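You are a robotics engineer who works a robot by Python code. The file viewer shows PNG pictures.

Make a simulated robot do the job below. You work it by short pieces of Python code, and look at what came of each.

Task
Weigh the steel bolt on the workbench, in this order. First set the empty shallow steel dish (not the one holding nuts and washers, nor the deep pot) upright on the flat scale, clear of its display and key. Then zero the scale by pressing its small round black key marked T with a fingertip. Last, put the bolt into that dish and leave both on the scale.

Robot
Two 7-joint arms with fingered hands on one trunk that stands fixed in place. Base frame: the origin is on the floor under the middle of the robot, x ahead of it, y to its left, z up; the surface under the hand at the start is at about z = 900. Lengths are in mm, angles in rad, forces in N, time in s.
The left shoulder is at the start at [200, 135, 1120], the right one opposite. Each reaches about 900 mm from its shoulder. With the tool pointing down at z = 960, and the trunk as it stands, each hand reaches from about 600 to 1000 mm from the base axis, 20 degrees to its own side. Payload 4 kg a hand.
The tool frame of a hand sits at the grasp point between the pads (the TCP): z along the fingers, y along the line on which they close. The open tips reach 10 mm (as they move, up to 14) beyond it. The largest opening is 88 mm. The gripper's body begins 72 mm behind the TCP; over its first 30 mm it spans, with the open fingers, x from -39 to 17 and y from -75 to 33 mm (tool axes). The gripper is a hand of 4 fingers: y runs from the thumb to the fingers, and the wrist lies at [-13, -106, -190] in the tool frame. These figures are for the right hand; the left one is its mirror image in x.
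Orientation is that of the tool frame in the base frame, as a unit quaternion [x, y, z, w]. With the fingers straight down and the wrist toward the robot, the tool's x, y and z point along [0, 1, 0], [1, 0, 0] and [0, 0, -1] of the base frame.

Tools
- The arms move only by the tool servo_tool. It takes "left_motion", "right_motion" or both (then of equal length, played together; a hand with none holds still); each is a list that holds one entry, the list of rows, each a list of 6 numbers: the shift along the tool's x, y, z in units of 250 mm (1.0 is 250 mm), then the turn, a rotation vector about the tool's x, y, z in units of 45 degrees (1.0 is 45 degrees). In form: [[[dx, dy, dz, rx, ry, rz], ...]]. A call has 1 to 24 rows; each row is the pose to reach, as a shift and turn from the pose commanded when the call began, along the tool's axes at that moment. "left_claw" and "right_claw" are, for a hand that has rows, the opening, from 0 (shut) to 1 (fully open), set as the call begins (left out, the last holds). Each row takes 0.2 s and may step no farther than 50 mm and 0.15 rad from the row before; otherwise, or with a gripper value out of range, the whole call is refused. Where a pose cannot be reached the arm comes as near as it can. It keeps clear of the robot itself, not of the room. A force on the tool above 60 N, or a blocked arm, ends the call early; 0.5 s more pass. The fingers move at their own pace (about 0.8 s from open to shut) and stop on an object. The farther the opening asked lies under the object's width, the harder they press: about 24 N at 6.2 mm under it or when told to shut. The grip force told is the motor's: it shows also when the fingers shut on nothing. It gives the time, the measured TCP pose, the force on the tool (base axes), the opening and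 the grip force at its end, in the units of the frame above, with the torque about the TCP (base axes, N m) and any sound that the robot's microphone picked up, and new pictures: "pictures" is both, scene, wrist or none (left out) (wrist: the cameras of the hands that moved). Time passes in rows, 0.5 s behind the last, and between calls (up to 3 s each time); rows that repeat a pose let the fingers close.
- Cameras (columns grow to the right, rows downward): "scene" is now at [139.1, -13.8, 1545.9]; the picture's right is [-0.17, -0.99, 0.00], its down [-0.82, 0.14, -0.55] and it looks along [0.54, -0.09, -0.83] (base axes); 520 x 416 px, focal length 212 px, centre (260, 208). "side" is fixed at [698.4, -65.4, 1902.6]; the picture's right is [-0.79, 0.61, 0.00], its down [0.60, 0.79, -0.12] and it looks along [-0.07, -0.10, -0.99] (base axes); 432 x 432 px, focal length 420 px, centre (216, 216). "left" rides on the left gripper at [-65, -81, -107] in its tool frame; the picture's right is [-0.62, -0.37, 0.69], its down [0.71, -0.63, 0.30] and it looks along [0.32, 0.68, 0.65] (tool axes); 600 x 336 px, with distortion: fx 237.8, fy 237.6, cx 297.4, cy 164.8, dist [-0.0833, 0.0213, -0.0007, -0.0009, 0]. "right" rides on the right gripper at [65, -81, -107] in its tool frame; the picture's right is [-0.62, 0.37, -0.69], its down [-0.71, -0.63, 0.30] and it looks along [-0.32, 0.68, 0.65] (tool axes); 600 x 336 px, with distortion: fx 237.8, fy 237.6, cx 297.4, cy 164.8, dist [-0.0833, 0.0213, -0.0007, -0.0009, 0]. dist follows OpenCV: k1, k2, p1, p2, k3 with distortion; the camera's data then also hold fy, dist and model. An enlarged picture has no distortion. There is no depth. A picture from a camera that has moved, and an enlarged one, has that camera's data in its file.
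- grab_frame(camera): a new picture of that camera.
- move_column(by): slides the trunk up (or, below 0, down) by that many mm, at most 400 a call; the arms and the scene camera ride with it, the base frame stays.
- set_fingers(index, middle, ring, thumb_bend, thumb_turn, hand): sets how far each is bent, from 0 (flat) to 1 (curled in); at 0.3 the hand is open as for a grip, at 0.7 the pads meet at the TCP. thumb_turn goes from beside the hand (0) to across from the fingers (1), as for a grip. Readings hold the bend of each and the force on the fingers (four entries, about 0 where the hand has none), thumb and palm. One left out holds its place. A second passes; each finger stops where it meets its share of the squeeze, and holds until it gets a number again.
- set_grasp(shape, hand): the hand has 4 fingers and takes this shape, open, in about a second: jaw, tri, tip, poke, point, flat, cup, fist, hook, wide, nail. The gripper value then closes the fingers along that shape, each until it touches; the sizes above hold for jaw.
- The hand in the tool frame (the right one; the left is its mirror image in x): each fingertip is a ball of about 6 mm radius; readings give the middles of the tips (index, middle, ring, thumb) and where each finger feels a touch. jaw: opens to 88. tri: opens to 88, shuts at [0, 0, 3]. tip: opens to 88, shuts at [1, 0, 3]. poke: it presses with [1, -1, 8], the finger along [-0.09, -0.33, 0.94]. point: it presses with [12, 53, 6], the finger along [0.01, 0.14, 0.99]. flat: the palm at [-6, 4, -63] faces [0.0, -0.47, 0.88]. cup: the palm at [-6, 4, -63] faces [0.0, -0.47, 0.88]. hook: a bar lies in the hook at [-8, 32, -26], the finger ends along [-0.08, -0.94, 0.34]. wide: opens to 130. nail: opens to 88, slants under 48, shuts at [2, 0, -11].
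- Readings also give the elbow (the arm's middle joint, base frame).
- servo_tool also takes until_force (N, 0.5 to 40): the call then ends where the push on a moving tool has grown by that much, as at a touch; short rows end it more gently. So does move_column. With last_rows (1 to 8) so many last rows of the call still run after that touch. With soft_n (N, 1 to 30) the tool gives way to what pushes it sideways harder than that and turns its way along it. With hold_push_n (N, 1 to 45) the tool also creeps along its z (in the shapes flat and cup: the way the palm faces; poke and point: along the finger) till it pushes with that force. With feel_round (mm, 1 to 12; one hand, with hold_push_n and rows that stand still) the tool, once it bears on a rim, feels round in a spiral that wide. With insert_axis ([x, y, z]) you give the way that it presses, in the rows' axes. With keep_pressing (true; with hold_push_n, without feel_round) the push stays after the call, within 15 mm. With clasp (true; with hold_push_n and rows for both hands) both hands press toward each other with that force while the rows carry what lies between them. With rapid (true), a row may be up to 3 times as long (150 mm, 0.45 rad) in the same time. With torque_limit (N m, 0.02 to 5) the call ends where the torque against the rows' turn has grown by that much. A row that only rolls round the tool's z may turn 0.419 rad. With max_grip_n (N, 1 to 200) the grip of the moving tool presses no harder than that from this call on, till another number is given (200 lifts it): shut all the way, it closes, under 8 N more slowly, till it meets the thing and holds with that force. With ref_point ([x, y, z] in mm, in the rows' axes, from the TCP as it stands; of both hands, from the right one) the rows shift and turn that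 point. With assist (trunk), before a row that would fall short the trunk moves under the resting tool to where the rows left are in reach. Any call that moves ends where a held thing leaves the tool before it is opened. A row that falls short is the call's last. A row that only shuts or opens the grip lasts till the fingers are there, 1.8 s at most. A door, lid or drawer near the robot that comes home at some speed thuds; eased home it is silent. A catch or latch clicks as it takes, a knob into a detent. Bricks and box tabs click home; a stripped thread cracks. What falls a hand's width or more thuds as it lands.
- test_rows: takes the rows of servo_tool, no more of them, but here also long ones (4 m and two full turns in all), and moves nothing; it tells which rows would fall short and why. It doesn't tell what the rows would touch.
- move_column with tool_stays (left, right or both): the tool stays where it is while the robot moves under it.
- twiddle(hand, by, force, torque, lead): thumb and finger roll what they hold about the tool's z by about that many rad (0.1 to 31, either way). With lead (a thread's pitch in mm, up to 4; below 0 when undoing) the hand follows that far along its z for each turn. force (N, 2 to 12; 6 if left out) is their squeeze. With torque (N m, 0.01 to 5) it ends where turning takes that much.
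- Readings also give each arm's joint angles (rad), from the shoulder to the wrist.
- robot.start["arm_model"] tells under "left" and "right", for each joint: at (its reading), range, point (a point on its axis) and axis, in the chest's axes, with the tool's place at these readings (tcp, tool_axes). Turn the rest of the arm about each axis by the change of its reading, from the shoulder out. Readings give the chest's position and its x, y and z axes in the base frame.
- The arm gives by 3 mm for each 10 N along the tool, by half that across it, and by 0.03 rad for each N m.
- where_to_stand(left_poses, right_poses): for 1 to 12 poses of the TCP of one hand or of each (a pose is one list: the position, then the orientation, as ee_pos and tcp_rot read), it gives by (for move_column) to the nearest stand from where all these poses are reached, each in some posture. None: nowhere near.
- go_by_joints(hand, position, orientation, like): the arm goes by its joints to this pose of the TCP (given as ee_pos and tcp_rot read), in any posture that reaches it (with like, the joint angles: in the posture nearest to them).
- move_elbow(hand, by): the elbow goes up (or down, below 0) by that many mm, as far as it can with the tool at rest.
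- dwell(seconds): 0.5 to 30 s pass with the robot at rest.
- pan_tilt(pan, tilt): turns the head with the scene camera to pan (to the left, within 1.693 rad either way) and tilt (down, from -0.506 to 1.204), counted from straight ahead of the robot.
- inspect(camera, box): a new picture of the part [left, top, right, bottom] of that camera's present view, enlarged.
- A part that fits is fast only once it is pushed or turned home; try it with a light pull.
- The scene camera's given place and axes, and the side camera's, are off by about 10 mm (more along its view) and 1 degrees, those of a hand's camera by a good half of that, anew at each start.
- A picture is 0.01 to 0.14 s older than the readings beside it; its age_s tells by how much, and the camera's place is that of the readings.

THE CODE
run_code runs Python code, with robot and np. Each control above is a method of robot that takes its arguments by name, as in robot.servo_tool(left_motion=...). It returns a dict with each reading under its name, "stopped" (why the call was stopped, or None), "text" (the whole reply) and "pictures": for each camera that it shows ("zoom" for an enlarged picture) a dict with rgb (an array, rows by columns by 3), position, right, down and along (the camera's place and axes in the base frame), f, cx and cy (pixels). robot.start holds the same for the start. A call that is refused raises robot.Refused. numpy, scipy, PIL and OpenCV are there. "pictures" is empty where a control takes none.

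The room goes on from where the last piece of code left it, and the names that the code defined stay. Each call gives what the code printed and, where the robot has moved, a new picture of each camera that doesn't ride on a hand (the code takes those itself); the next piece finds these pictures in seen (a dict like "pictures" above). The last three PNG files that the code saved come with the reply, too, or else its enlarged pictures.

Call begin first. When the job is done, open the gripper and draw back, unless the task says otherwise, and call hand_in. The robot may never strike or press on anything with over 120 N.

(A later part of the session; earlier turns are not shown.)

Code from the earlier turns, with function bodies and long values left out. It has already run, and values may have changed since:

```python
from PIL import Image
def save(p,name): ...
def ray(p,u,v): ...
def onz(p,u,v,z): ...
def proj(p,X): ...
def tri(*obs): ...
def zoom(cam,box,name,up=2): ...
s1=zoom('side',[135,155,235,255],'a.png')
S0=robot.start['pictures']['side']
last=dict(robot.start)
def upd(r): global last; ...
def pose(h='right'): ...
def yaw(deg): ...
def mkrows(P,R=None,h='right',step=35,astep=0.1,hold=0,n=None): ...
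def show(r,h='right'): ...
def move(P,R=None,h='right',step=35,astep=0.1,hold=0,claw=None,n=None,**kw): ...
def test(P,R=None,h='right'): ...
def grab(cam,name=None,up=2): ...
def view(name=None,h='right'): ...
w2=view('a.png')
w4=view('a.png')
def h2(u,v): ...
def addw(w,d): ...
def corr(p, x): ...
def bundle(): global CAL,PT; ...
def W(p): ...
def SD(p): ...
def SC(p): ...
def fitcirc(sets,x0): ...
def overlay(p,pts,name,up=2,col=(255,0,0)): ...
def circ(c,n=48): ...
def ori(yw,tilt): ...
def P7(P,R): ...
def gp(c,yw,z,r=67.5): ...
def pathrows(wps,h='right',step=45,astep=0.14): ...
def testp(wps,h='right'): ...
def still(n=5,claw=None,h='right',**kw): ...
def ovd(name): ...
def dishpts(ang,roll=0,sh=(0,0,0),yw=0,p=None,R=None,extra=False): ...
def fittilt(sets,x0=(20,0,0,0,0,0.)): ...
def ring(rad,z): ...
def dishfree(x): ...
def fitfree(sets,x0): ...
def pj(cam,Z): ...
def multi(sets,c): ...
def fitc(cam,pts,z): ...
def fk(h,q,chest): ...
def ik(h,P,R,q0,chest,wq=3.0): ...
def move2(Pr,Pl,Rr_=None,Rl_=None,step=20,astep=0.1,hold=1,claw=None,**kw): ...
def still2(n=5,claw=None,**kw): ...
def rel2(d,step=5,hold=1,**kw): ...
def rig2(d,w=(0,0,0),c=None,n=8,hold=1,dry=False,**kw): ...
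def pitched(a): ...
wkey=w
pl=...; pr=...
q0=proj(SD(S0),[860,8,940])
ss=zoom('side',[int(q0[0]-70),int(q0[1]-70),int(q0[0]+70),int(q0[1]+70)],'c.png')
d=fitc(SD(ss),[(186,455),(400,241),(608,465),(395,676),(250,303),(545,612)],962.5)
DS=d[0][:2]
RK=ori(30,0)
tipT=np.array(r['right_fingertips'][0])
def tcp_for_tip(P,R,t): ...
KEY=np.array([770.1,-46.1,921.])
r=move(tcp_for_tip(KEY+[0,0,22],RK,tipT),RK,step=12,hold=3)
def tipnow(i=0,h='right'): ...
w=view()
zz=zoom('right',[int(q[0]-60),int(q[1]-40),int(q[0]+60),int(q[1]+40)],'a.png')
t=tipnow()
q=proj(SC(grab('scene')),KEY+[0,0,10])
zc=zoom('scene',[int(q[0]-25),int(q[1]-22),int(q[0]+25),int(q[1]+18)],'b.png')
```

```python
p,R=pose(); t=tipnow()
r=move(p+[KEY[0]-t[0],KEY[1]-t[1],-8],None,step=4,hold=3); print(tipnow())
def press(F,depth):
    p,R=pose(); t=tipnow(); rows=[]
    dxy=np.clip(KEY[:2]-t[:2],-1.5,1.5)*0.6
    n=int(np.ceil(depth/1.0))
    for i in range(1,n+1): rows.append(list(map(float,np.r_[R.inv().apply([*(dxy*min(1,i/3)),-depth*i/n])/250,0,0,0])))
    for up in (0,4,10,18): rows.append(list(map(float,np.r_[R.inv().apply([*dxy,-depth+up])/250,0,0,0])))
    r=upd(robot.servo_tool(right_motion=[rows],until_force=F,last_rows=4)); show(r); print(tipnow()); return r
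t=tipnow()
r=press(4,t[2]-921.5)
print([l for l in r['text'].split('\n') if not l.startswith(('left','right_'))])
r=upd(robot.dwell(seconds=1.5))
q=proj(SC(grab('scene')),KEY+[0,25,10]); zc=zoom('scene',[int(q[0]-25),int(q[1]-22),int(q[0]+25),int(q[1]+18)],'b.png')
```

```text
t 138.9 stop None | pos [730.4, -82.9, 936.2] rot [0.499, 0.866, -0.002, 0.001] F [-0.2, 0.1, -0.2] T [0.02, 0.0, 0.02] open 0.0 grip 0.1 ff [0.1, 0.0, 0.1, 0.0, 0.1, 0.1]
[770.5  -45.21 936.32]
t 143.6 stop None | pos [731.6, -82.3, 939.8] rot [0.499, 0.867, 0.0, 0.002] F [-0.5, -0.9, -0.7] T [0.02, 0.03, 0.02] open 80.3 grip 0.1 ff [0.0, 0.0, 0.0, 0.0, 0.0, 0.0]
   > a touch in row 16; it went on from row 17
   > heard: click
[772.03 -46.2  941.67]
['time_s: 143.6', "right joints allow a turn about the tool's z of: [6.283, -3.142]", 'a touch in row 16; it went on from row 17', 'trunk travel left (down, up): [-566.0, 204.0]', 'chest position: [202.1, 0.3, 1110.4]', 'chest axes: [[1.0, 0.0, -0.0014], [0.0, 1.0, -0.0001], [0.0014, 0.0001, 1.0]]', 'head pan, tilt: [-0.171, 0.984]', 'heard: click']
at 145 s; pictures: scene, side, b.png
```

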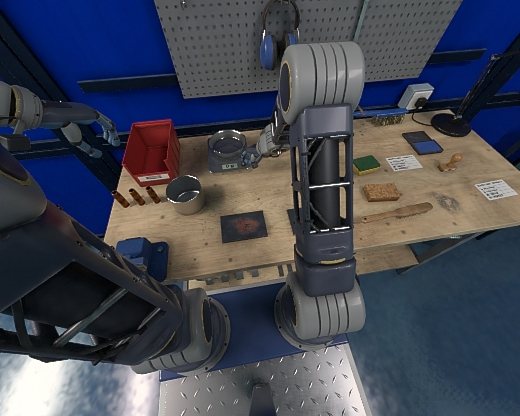

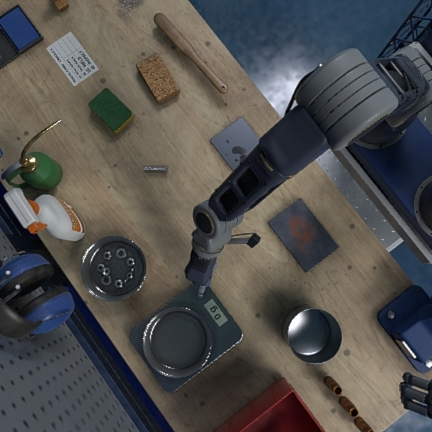

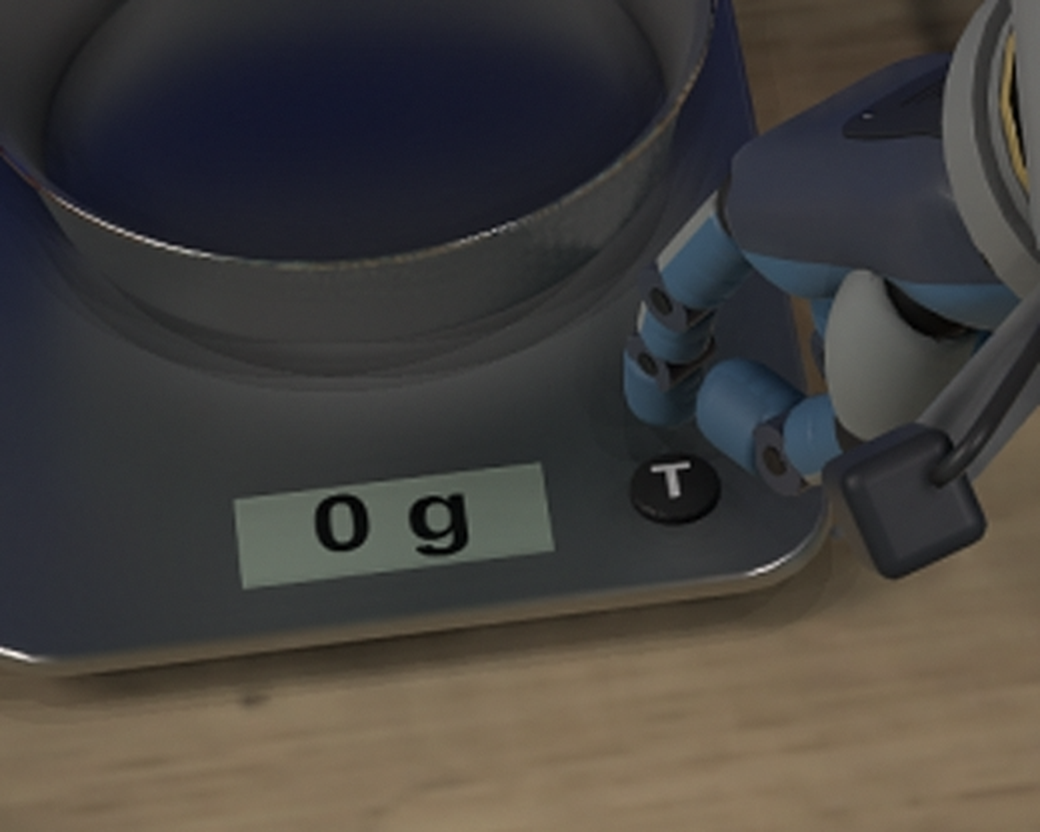

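```python
p,R=pose()
r=move(p+[-15,-10,70],None,step=20)
r=move([660,-330,1010],ori(50,0),step=30)
r=upd(robot.set_grasp(shape='nail',hand='right')); show(r); print(r['right_fingertips'])
r=move([672,-345,965],ori(50,0),claw=0.3,step=20,hold=6); print(r['right_fingertips'],r['right_joint angles'])
wb1=view('a.png'); q=proj(W(wb1),[680,-348,907])
zb1=zoom('right',[int(q[0]-70),int(q[1]-45),int(q[0]+70),int(q[1]+45)],'b.png')
print(onz(SD(s1),74,119,906.5),onz(SD(s1),248,122,909.5),onz(SD(s1),274,124,910))
print(np.linalg.norm(onz(SD(s1),160,103,908)-onz(SD(s1),160,137,908)),np.linalg.norm(onz(SD(s1),262,90,910)-onz(SD(s1),262,159,910)))
```

```text
t 146.2 stop None | pos [714.3, -94.1, 1010.6] rot [0.499, 0.867, 0.001, 0.002] F [0.3, -0.6, -0.6] T [0.02, -0.02, 0.01] open 80.3 grip 0.0 ff [0.0, 0.1, 0.0, 0.0, 0.1, 0.1]
t 148.5 stop None | pos [661.9, -329.4, 1009.3] rot [0.341, 0.94, 0.001, 0.0] F [1.0, -0.6, 0.0] T [-0.02, -0.01, -0.02] open 80.3 grip 0.1 ff [0.0, 0.0, 0.0, 0.0, 0.1, 0.0]
t 149.4 stop None | pos [662.1, -329.3, 1009.3] rot [0.343, 0.939, 0.001, 0.0] F [0.1, 0.5, 0.3] T [0.0, 0.0, 0.02] open 77.0 grip 0.1 ff [0.1, 0.0, 0.0, 0.1, 0.1, 0.1]
[[0.9, 49.1, 1.9], [-7.2, -3.8, -41.1], [-21.5, -5.2, -47.6], [0.9, -45.8, 1.7]]
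t 151.5 stop None | pos [672.1, -344.2, 964.7] rot [0.343, 0.939, 0.001, 0.0] F [0.4, 1.0, 0.8] T [-0.05, 0.01, 0.0] open 25.7 grip 0.1 ff [0.0, 0.0, 0.0, 0.0, 0.0, 0.0]
[[2.3, 18.7, -10.3], [-7.0, -3.5, -38.6], [-21.0, -6.2, -45.6], [0.7, -19.8, -10.5]] [0.487, 0.716, -0.202, 1.672, 0.984, 1.004, -2.168]
[ 704.45 -368.03  906.5 ] [ 666.18 -336.91  909.5 ] [ 660.75 -331.91  910.  ]
9.73077393758648 19.69520713053952
at 152 s; pictures: scene, side, a.png, b.png
```

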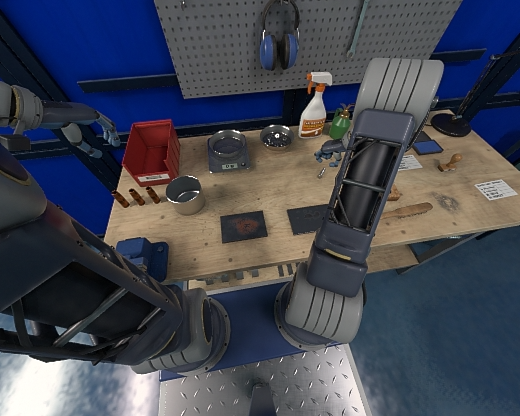

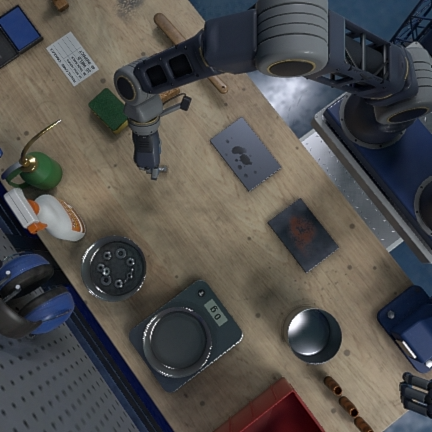

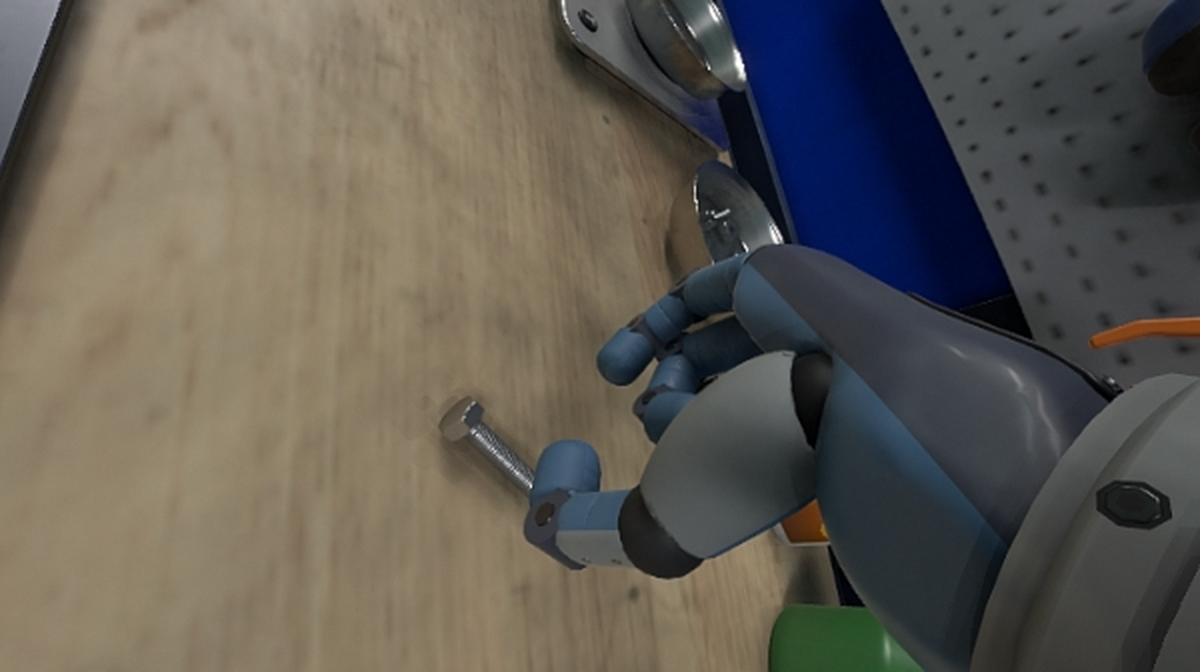

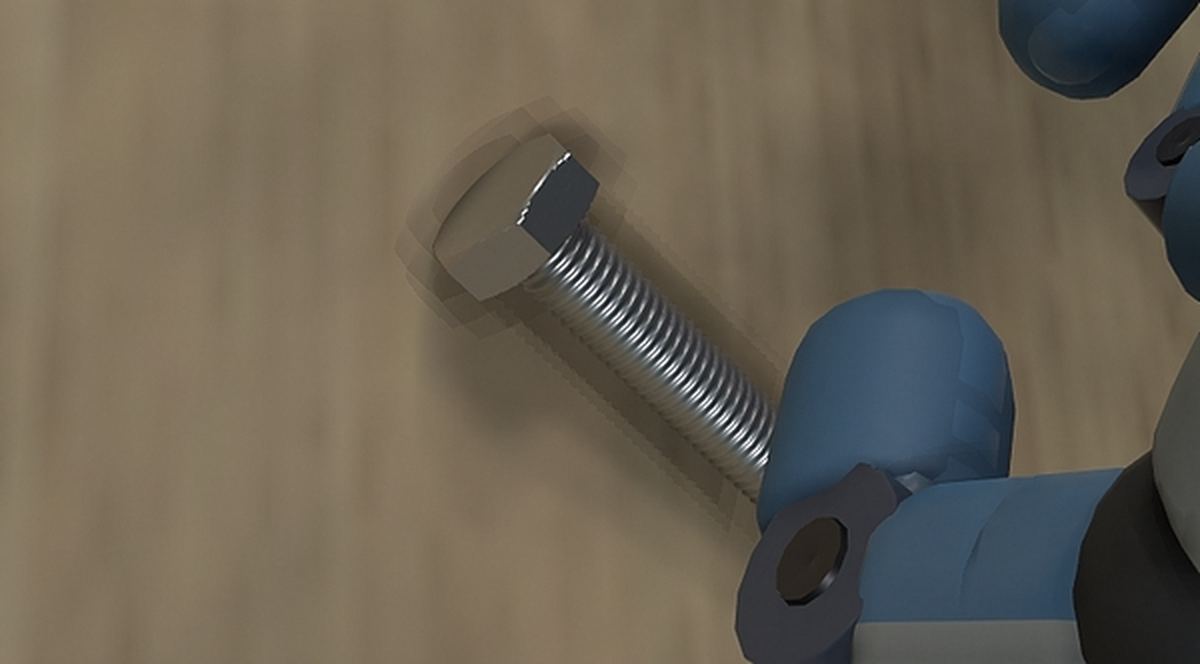

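```python
BH=np.array([660.8,-331.9,909.6]); BT=np.array([704.4,-368.0,906.0]); u=(BT-BH)/np.linalg.norm(BT-BH)
overlay(W(zb1),[BH+u*k for k in range(0,57,2)],'a.png',up=1)
print(onz(W(zb1),500,192,909.6),onz(W(zb1),700,397,907.3), tri((W(zb1),500,192),(SD(s1),272,124)))
BC=BH+u*22.5; yb=np.degrees(np.arctan2(u[1],u[0]))+90; print(BC,yb); RB=ori(yb,0)
def mid():
    t=np.array(last['right_fingertips']); return (t[0]+t[3])/2
r=move(tcp_for_tip([BC[0],BC[1],928],RB,mid()),RB,step=12,hold=3,claw=0.26); print(r['right_fingertips'],tipnow(0),tipnow(3),(tipnow(0)+tipnow(3))/2)
wb2=view(); q=proj(W(wb2),BC+[0,0,8])
zb2=zoom('right',[int(q[0]-70),int(q[1]-45),int(q[0]+70),int(q[1]+45)],'b.png')
overlay(W(zb2),[BH+u*k for k in range(0,57,2)]+[tipnow(i)-[0,0,k] for i in (0,3) for k in range(0,22,3)],'b.png',up=1)
```

```text
[ 664.59 -333.32  909.6 ] [ 690.26 -356.07  907.3 ] (array([ 662.14, -332.81,  912.19]), [1.4, 1.4])
[ 678.1  -346.22  908.17] 50.375867096358455
t 153.0 stop None | pos [679.1, -348.0, 917.8] rot [0.339, 0.941, -0.003, -0.001] F [0.9, -0.6, -0.2] T [-0.02, 0.01, 0.01] open 23.4 grip 0.1 ff [0.1, 0.0, 0.0, 0.0, 0.0, 0.1]
[[1.6, 17.4, -11.4], [-7.1, -3.2, -40.5], [-20.4, -5.5, -47.9], [1.8, -18.8, -11.8]] [ 689.01 -333.52  929.09] [ 665.77 -361.27  929.72] [ 677.39 -347.4   929.4 ]
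at 153 s; pictures: scene, side, a.png, b.png
```

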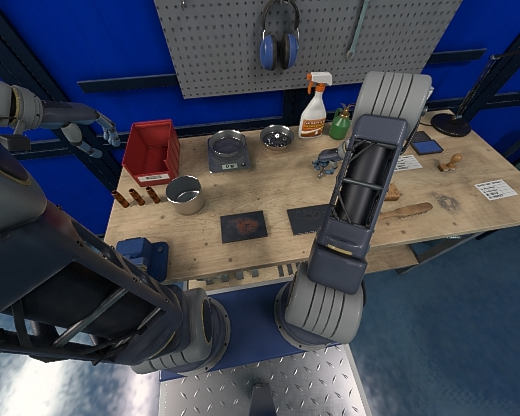

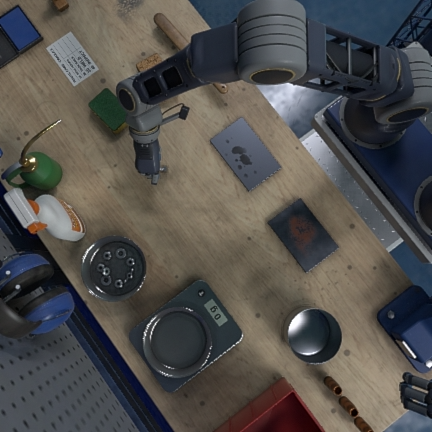

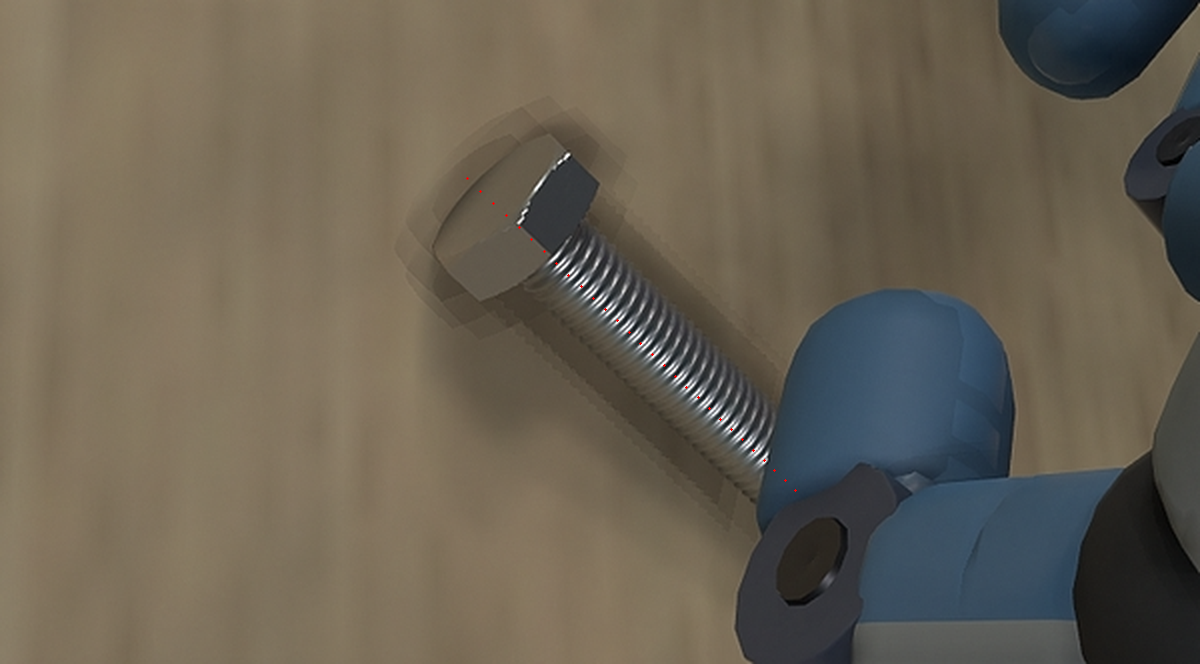

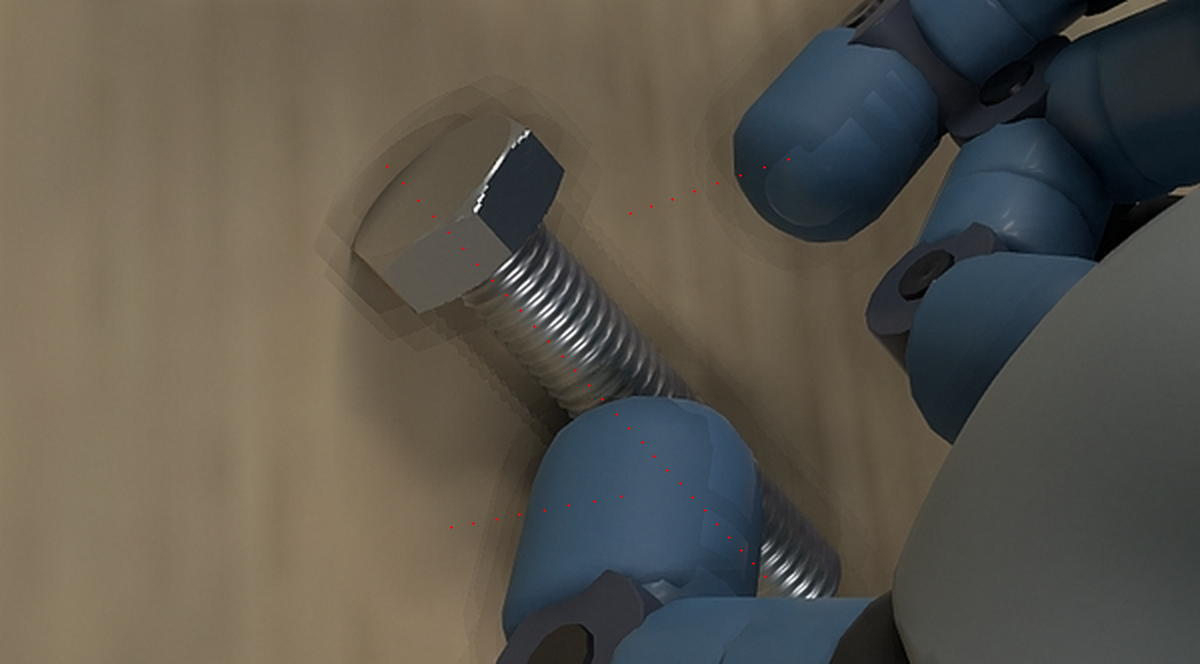

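```python
BC2=BC+[0.6,0.0,0]
r=move(tcp_for_tip([BC2[0],BC2[1],913],RB,mid()),RB,step=5,hold=2,until_force=3); print(tipnow(0),tipnow(3))
p,R=pose(); m=(tipnow(0)+tipnow(3))/2
r=move(p+[BC2[0]-m[0],BC2[1]-m[1],-10],None,step=1,until_force=2.5); print(tipnow(0),tipnow(3))
r=still(10,claw=0.0,max_grip_n=6,hold_push_n=3); print(r['right_fingertips'],tipnow(0),tipnow(3))
zb2=zoom('right',[230,140,380,260],'a.png')
```

```text
t 154.4 stop None | pos [681.6, -345.2, 900.0] rot [0.339, 0.941, 0.002, -0.001] F [0.4, -0.7, 0.0] T [0.0, 0.01, 0.0] open 23.4 grip 0.0 ff [0.0, 0.0, 0.0, 0.0, 0.1, 0.0]
[ 691.47 -330.83  911.46] [ 668.23 -358.59  911.75]
t 157.0 stop stopped in row 10 (right hand): the force on the tool changed by as much as was asked; the commanded pose now lies on the row's line, as far along as the tool got | pos [680.2, -348.3, 895.8] rot [0.339, 0.941, 0.002, -0.001] F [0.2, -0.7, 2.2] T [0.04, 0.01, -0.03] open 22.8 grip 0.1 ff [1.8, 0.1, 0.0, 0.0, 0.0, 0.0]
   > right_touch: [[4.9, 13.9, -4.2], -, -, -]
   > stopped in row 10 (right hand): the force on the tool changed by as much as was asked; the commanded pose now lies on the row's line, as far along as the tool got
[ 689.45 -333.42  907.16] [ 666.83 -361.69  907.55]
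t 160.7 stop None | pos [680.7, -347.8, 895.2] rot [0.339, 0.941, 0.002, -0.001] F [0.7, 1.1, 3.0] T [0.0, 0.0, -0.02] open 6.0 grip 6.2 ff [7.3, 0.1, 0.0, 0.0, 5.1, 0.0]
   > right_touch: [[3.5, 5.9, -9.3], -, -, [2.6, -6.2, -11.7]]
[[2.8, 7.5, -11.4], [-7.2, -2.6, -49.5], [-21.0, -4.2, -55.8], [1.3, -10.9, -11.7]] [ 683.33 -340.29  906.63] [ 672.75 -355.42  906.87]
at 161 s; pictures: scene, side, a.png
```

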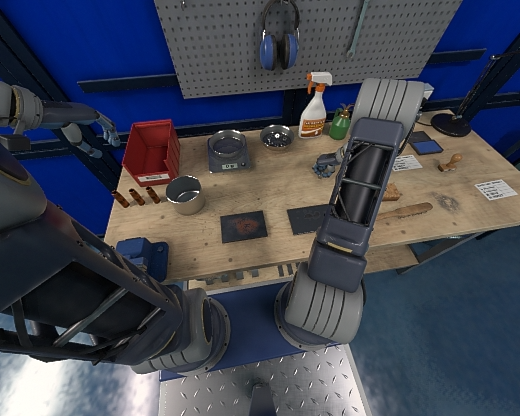

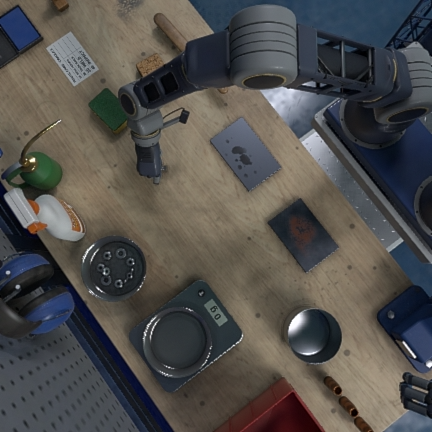

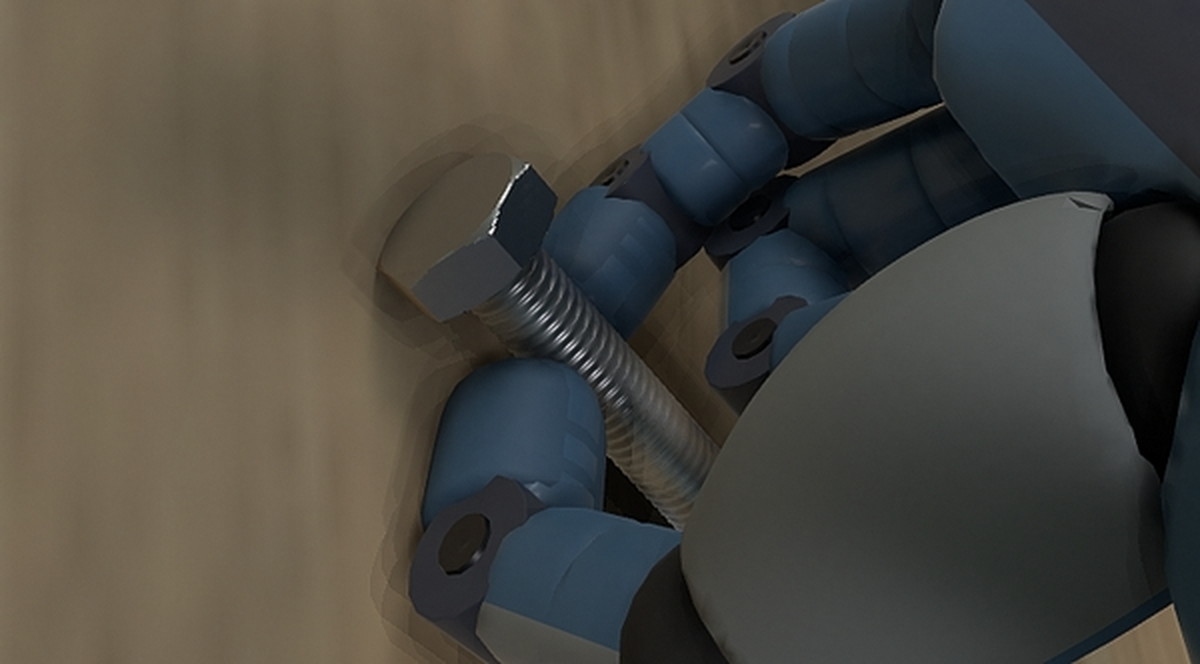

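```python
p,R=pose()
r=move(p+[0,0,22],None,step=5,hold=3); print(r['right_fingertips'],r['right_mean force'])
zb2=zoom('right',[230,140,380,260],'a.png')
r=upd(robot.dwell(seconds=2)); show(r); print(r['right_fingertips'],r['right_mean force'])
zb3=zoom('right',[230,140,380,260],'b.png')
```

```text
t 162.4 stop None | pos [678.8, -345.9, 915.2] rot [0.339, 0.941, 0.001, -0.002] F [-0.5, 0.0, -1.1] T [0.0, -0.03, 0.0] open 5.6 grip 5.4 ff [4.7, 0.0, 0.0, 0.1, 4.6, 0.0]
   > right_touch: [[2.9, 2.6, -11.3], -, -, [1.5, -6.2, -10.9]]
[[2.8, 7.5, -11.4], [-7.2, -2.6, -49.5], [-21.0, -4.2, -55.8], [1.3, -10.9, -11.7]] [-0.56, 0.05, -0.38]
t 164.4 stop None | pos [678.8, -346.0, 915.2] rot [0.339, 0.941, 0.001, -0.002] F [-0.2, 0.5, -0.5] T [0.01, 0.02, 0.0] open 5.6 grip 5.8 ff [4.6, 0.0, 0.1, 0.0, 4.6, 0.0]
   > right_touch: [[3.8, 2.8, -11.1], -, -, [1.3, -6.2, -10.9]]
[[2.8, 7.5, -11.4], [-7.2, -2.6, -49.5], [-21.0, -4.2, -55.8], [1.3, -10.9, -11.7]] [0.04, -0.26, -0.47]
at 164 s; pictures: scene, side, a.png, b.png
```

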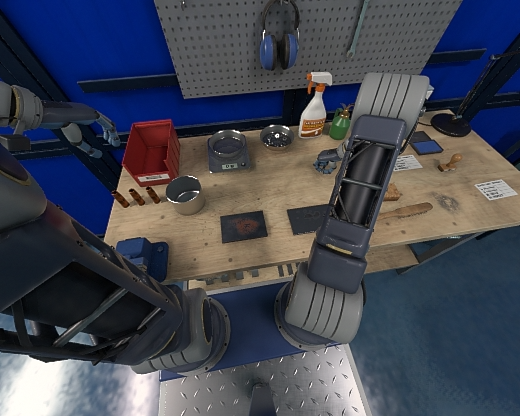

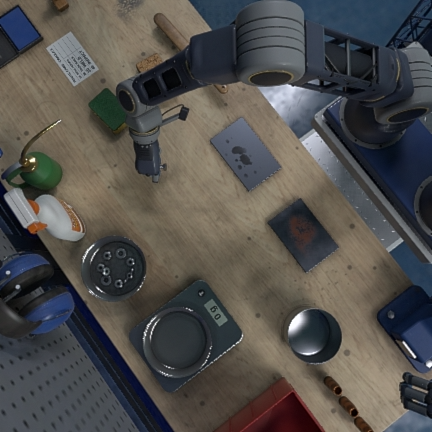

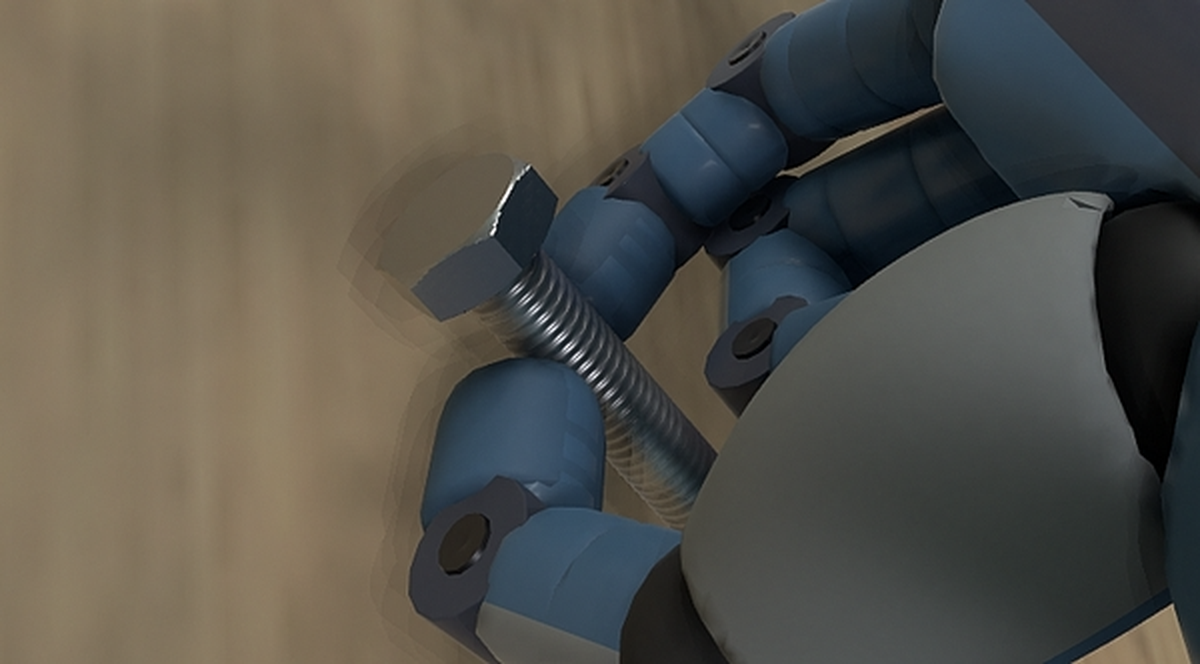

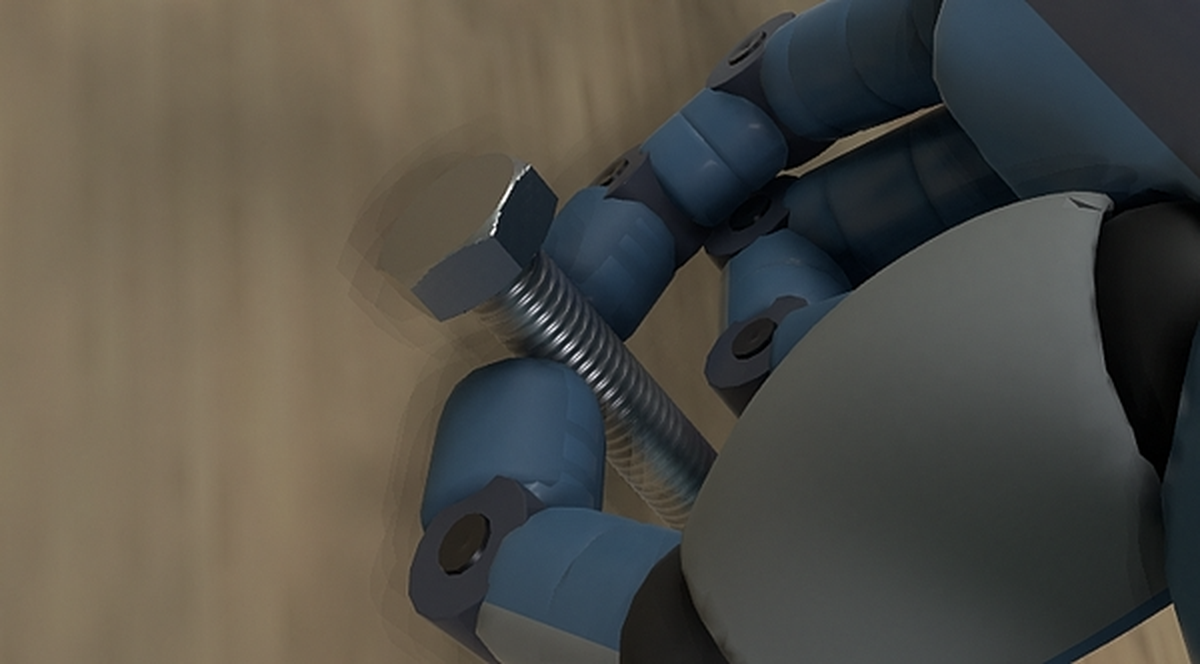

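```python
RP=ori(38,0); PD=tcp_for_tip([DS[0],DS[1],0],RP,mid()); print(PD)
testp([([680,-340,945],RB),([700,-110,960],RP),([740,-70,985],RP),([PD[0],PD[1],985],RP),([PD[0],PD[1],926],RP)])
def held(r): return r['stopped'] is None and r['right_finger forces'][0]>2 and r['right_opening']>3
r=move([680,-340,945],RB,step=8)
if held(r): r=move([700,-120,960],RP,step=14)
if held(r): r=move([735,-85,985],RP,step=10)
if held(r): r=move([PD[0],PD[1],985],RP,step=12,hold=2)
print(r['right_fingertips'],r['right_joint angles'])
w=view('a.png')
```

```text
[874.23   4.15 -11.55]
every row is in reach
right fingertips at the last pose, as now bent (base frame): [[877.0, 10.0, 937.0], [876.0, -4.0, 975.0], [883.0, -16.0, 981.0], [864.0, -2.0, 938.0]]
t 165.5 stop None | pos [681.0, -340.9, 944.7] rot [0.334, 0.943, 0.002, 0.002] F [-0.3, 0.6, -1.0] T [-0.01, 0.03, -0.03] open 5.6 grip 5.9 ff [4.6, 0.1, 0.0, 0.0, 4.6, 0.1]
   > right_touch: [[2.5, 3.3, -11.0], -, -, [2.2, -6.3, -10.6]]
t 169.2 stop None | pos [701.7, -119.4, 959.5] rot [0.442, 0.897, -0.004, 0.0] F [-0.3, 0.6, -0.2] T [-0.03, 0.01, -0.01] open 5.5 grip 6.6 ff [4.6, 0.0, 0.1, 0.0, 4.6, 0.0]
   > right_touch: [[2.9, 2.7, -11.1], -, -, [2.2, -6.3, -10.6]]
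t 170.6 stop None | pos [734.9, -86.7, 983.9] rot [0.438, 0.899, 0.0, 0.0] F [0.5, -0.2, -0.5] T [0.0, 0.0, -0.01] open 5.5 grip 5.8 ff [4.6, 0.0, 0.1, 0.0, 4.7, 0.0]
   > right_touch: [[2.6, 3.3, -11.2], -, -, [2.1, -6.2, -11.1]]
t 173.9 stop None | pos [873.4, 5.8, 986.5] rot [0.437, 0.899, 0.004, 0.002] F [-0.3, 0.3, -0.3] T [-0.01, 0.01, -0.02] open 5.5 grip 5.9 ff [4.6, 0.0, 0.1, 0.1, 4.6, 0.0]
   > right_touch: [[3.1, 2.9, -11.2], -, -, [1.7, -6.1, -11.8]]
[[2.8, 7.5, -11.4], [-7.2, -2.6, -49.5], [-21.0, -4.2, -55.8], [1.3, -10.9, -11.7]] [-0.241, 0.908, -0.248, 1.21, 0.93, 0.641, -1.182]
at 174 s; pictures: scene, side, a.png
```

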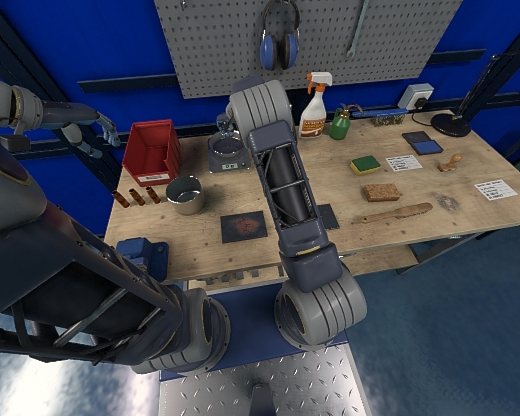

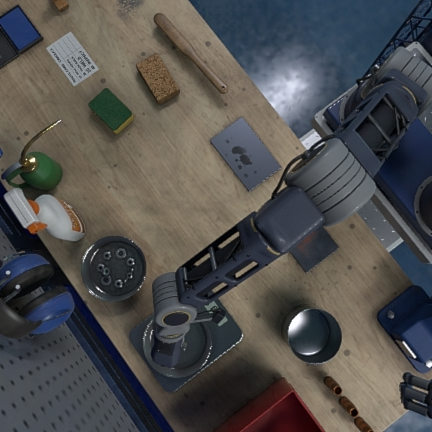

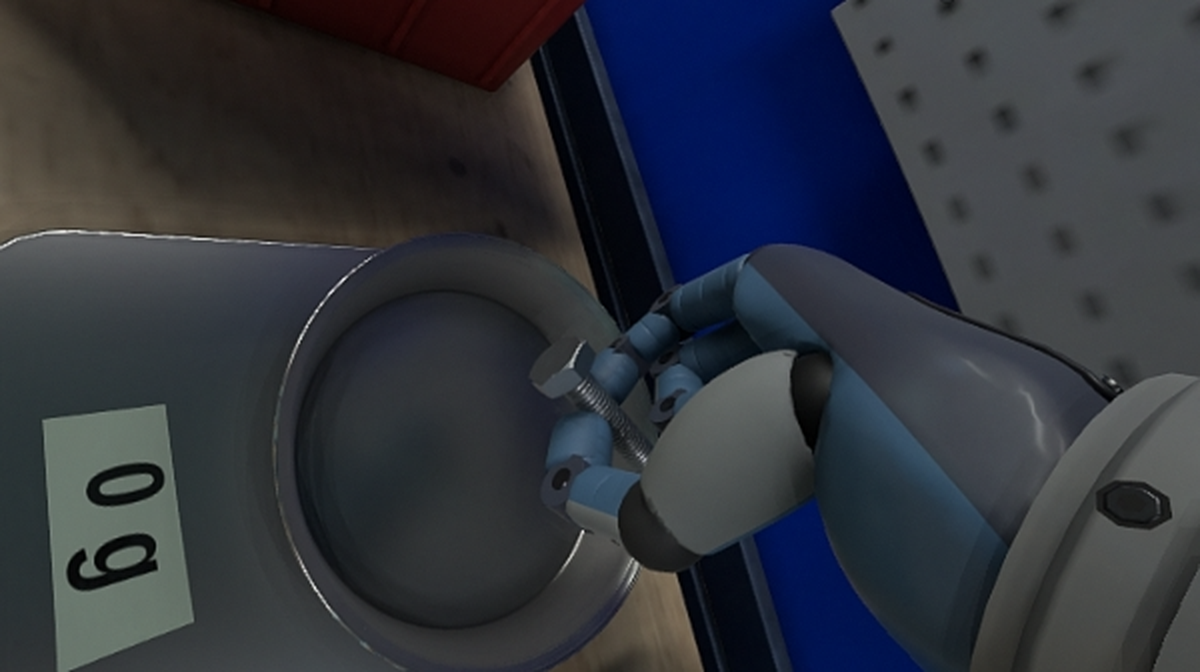

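```python
r=move([PD[0],PD[1],938],RP,step=7,hold=1,until_force=3)
if r['stopped'] is None: r=move([PD[0],PD[1],922],RP,step=1,until_force=1.8)
print(r['right_fingertips'],tipnow(0),tipnow(3))
r=upd(robot.dwell(seconds=1)); show(r); print(r['right_mean force'])
w=view('a.png')
```

```text
t 176.3 stop None | pos [873.5, 3.3, 938.6] rot [0.438, 0.899, 0.0, -0.001] F [-1.1, -0.3, 0.4] T [-0.03, -0.03, -0.02] open 5.5 grip 5.7 ff [4.6, 0.0, 0.1, 0.0, 4.6, 0.0]
   > right_touch: [[2.5, 3.0, -10.8], -, -, [1.8, -6.5, -11.8]]
t 179.5 stop stopped in row 14 (right hand): the force on the tool changed by as much as was asked; the commanded pose now lies on the row's line, as far along as the tool got | pos [874.3, 3.5, 926.5] rot [0.438, 0.899, 0.0, -0.001] F [-0.2, -0.3, 0.9] T [0.03, -0.02, -0.01] open 5.6 grip 6.0 ff [5.9, 0.0, 0.0, 0.0, 5.2, 0.0]
   > right_touch: [[3.3, 4.0, -10.5], -, -, [1.2, -5.9, -10.7]]
   > stopped in row 14 (right hand): the force on the tool changed by as much as was asked; the commanded pose now lies on the row's line, as far along as the tool got
[[2.8, 7.5, -11.4], [-7.2, -2.6, -49.5], [-21.0, -4.2, -55.8], [1.3, -10.9, -11.7]] [878.5   10.32 937.9 ] [864.94  -2.2  938.21]
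t 180.5 stop None | pos [874.3, 3.6, 926.4] rot [0.438, 0.899, 0.0, -0.001] F [0.1, -1.0, 0.7] T [0.01, -0.03, 0.0] open 5.9 grip 6.1 ff [5.7, 0.1, 0.1, 0.1, 4.8, 0.0]
   > right_touch: [[4.2, 3.3, -9.7], -, -, [2.4, -6.1, -12.3]]
[-0.13, -0.49, 0.54]
at 181 s; pictures: scene, side, a.png
```

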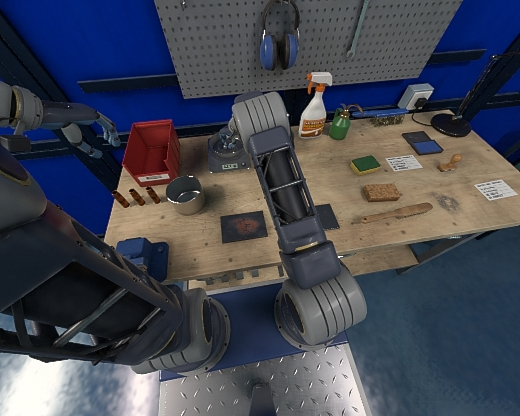

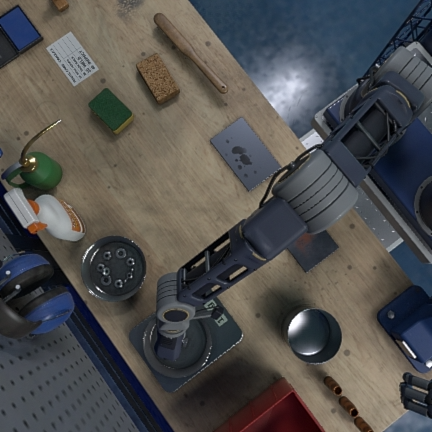

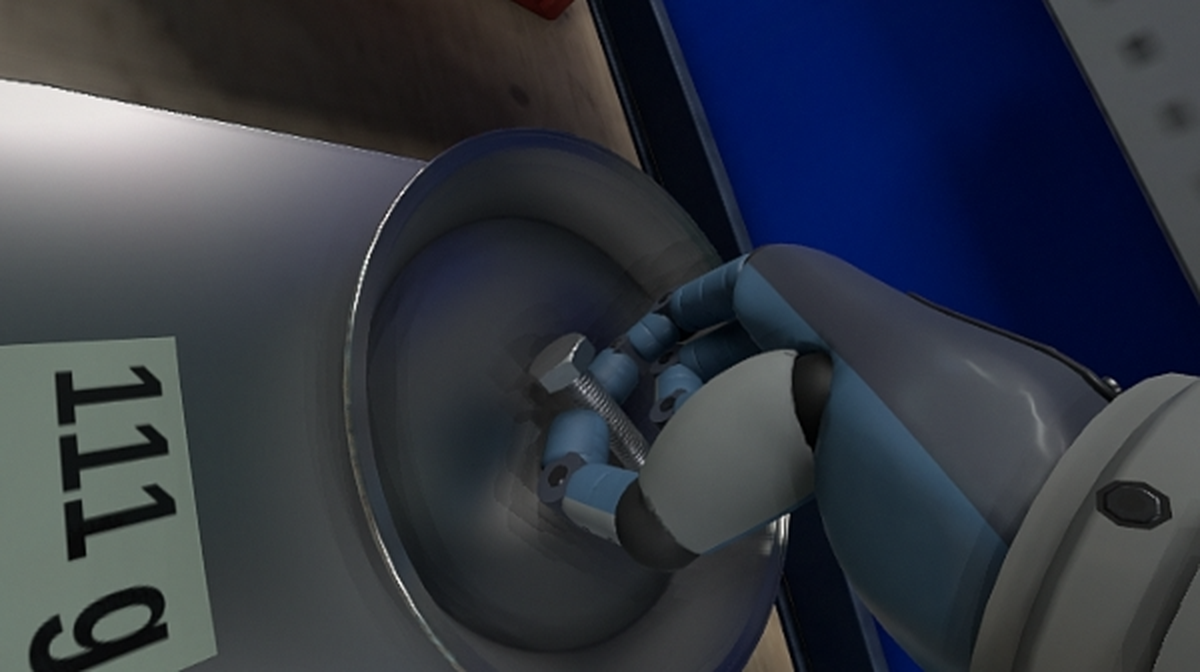

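```python
p,R=pose()
r=move(p+[0,0,1.2],None,n=2,hold=8,claw=0.26); print(r['right_fingertips'],r['right_opening'])
w=view('a.png')
if r['right_opening']>18:
    p,R=pose()
    r=move(p+[0,0,25],None,step=5,until_force=3)
    r=move(p+[0,0,65],None,step=15)
    w=view('b.png')
```

```text
t 183.3 stop None | pos [875.2, 3.4, 928.1] rot [0.438, 0.899, 0.0, -0.001] F [0.2, 0.3, -0.2] T [0.06, 0.0, 0.01] open 23.3 grip 0.1 ff [0.2, 0.1, 0.1, 0.0, 0.0, 0.0]
[[2.2, 17.9, -10.0], [-7.3, -3.9, -40.1], [-20.6, -5.5, -46.4], [1.9, -18.5, -11.3]] 23.3
t 184.9 stop None | pos [875.3, 4.4, 952.4] rot [0.438, 0.899, -0.001, -0.001] F [0.5, -0.2, -1.4] T [0.02, -0.02, 0.0] open 23.3 grip 0.2 ff [0.0, 0.0, 0.0, 0.0, 0.0, 0.1]
t 185.8 stop None | pos [875.8, 2.1, 991.7] rot [0.438, 0.899, 0.0, -0.001] F [-0.2, -0.5, 0.4] T [0.0, -0.02, -0.01] open 23.3 grip 0.1 ff [0.0, 0.1, 0.0, 0.0, 0.1, 0.1]
at 186 s; pictures: scene, side, a.png, b.png
```

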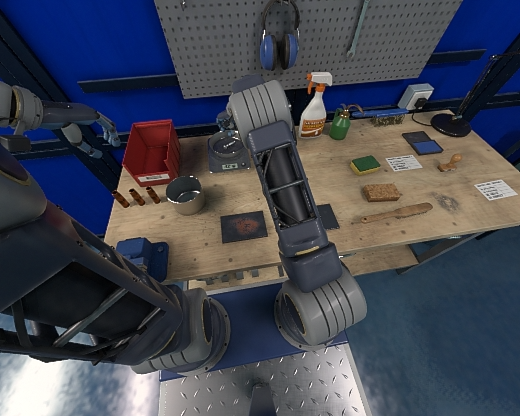

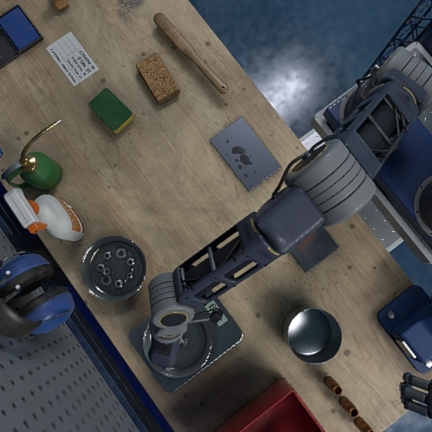

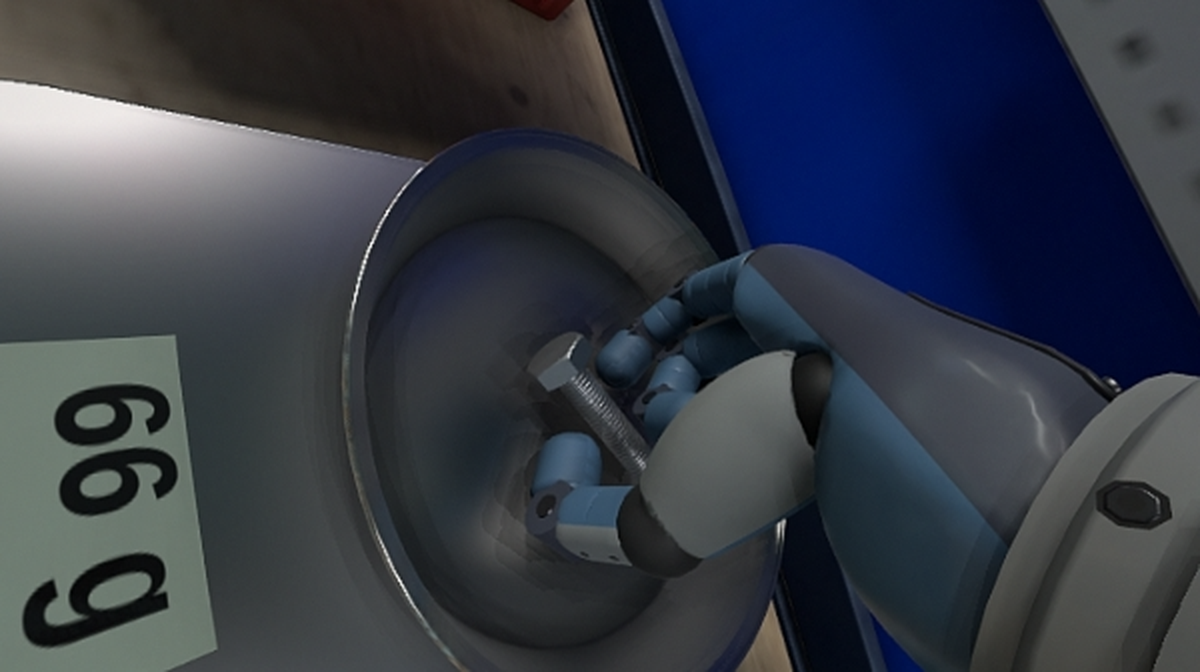

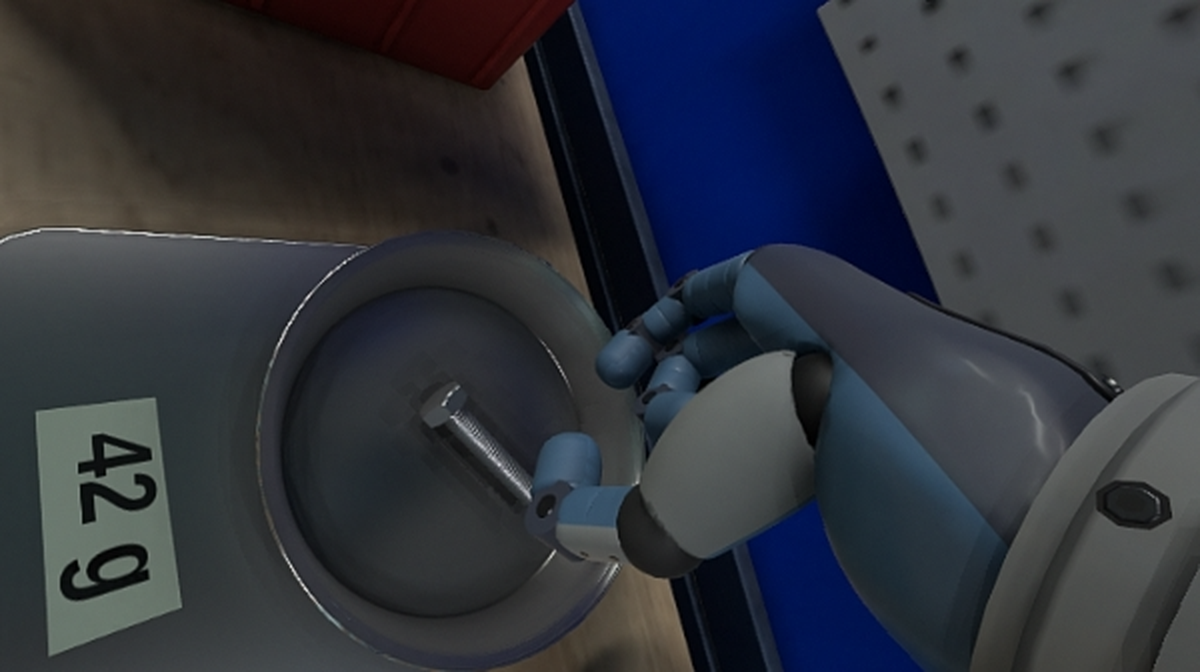

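```python
r=move([740,-80,1050],RP,step=25)
r=move([560,-300,1180],ori(30,0),step=35,max_grip_n=200)
r=upd(robot.set_grasp(shape='jaw',hand='right')); show(r)
r=move([480,320,1260],ori(-25,0),'left',claw=1.0,hold=4)
r=upd(robot.dwell(seconds=3)); show(r); show(r,'left')
q0=proj(SD(S0),[860,8,940]); ss=zoom('side',[int(q0[0]-70),int(q0[1]-70),int(q0[0]+70),int(q0[1]+70)],'a.png')
sc=grab('scene'); q=proj(SC(sc),[850,0,940]); zc=zoom('scene',[int(q[0]-45),int(q[1]-35),int(q[0]+45),int(q[1]+37)],'b.png')
now=grab('side')
Image.fromarray(np.hstack([np.asarray(S0['rgb']),np.asarray(now['rgb'])]).astype(np.uint8)).resize((1728,864),Image.LANCZOS).save('c.png')
```

```text
t 187.6 stop None | pos [738.7, -80.0, 1053.4] rot [0.438, 0.899, 0.0, 0.0] F [0.2, 0.3, -0.2] T [-0.01, -0.01, -0.01] open 23.3 grip 0.0 ff [0.0, 0.0, 0.0, 0.1, 0.0, 0.0]
t 189.9 stop None | pos [561.2, -299.0, 1181.3] rot [0.502, 0.865, -0.002, 0.001] F [-0.2, 0.7, -0.4] T [0.01, 0.05, 0.02] open 23.3 grip 0.0 ff [0.1, 0.0, 0.0, 0.0, 0.0, 0.0]
t 190.8 stop None | pos [561.3, -298.9, 1181.4] rot [0.502, 0.865, -0.001, 0.0] F [0.8, 0.3, -0.1] T [0.0, -0.01, 0.0] open 83.2 grip 0.0 ff [0.0, 0.0, 0.0, 0.0, 0.0, 0.0]
t 192.5 stop None | pos [479.8, 319.2, 1259.7] rot [0.844, 0.536, 0.0, 0.001] F [0.5, -0.3, 0.0] T [0.03, 0.01, 0.01] open 81.5 grip 0.1 ff [0.0, 0.1, 0.0, 0.0, 0.2, 0.0]
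t 195.8 stop None | pos [561.3, -298.7, 1181.5] rot [0.501, 0.865, 0.0, 0.001] F [-0.1, -1.0, -0.4] T [0.02, 0.0, 0.0] open 79.8 grip 0.1 ff [0.1, 0.1, 0.0, 0.0, 0.0, 0.0]
t 195.8 stop None | pos [479.9, 319.1, 1259.7] rot [0.844, 0.536, 0.0, 0.001] F [1.0, -0.2, 0.2] T [-0.02, 0.0, 0.02] open 81.5 grip 0.0 ff [0.0, 0.0, 0.1, 0.0, 0.1, 0.1]
at 198 s; pictures: scene, side, a.png, b.png, c.png
```

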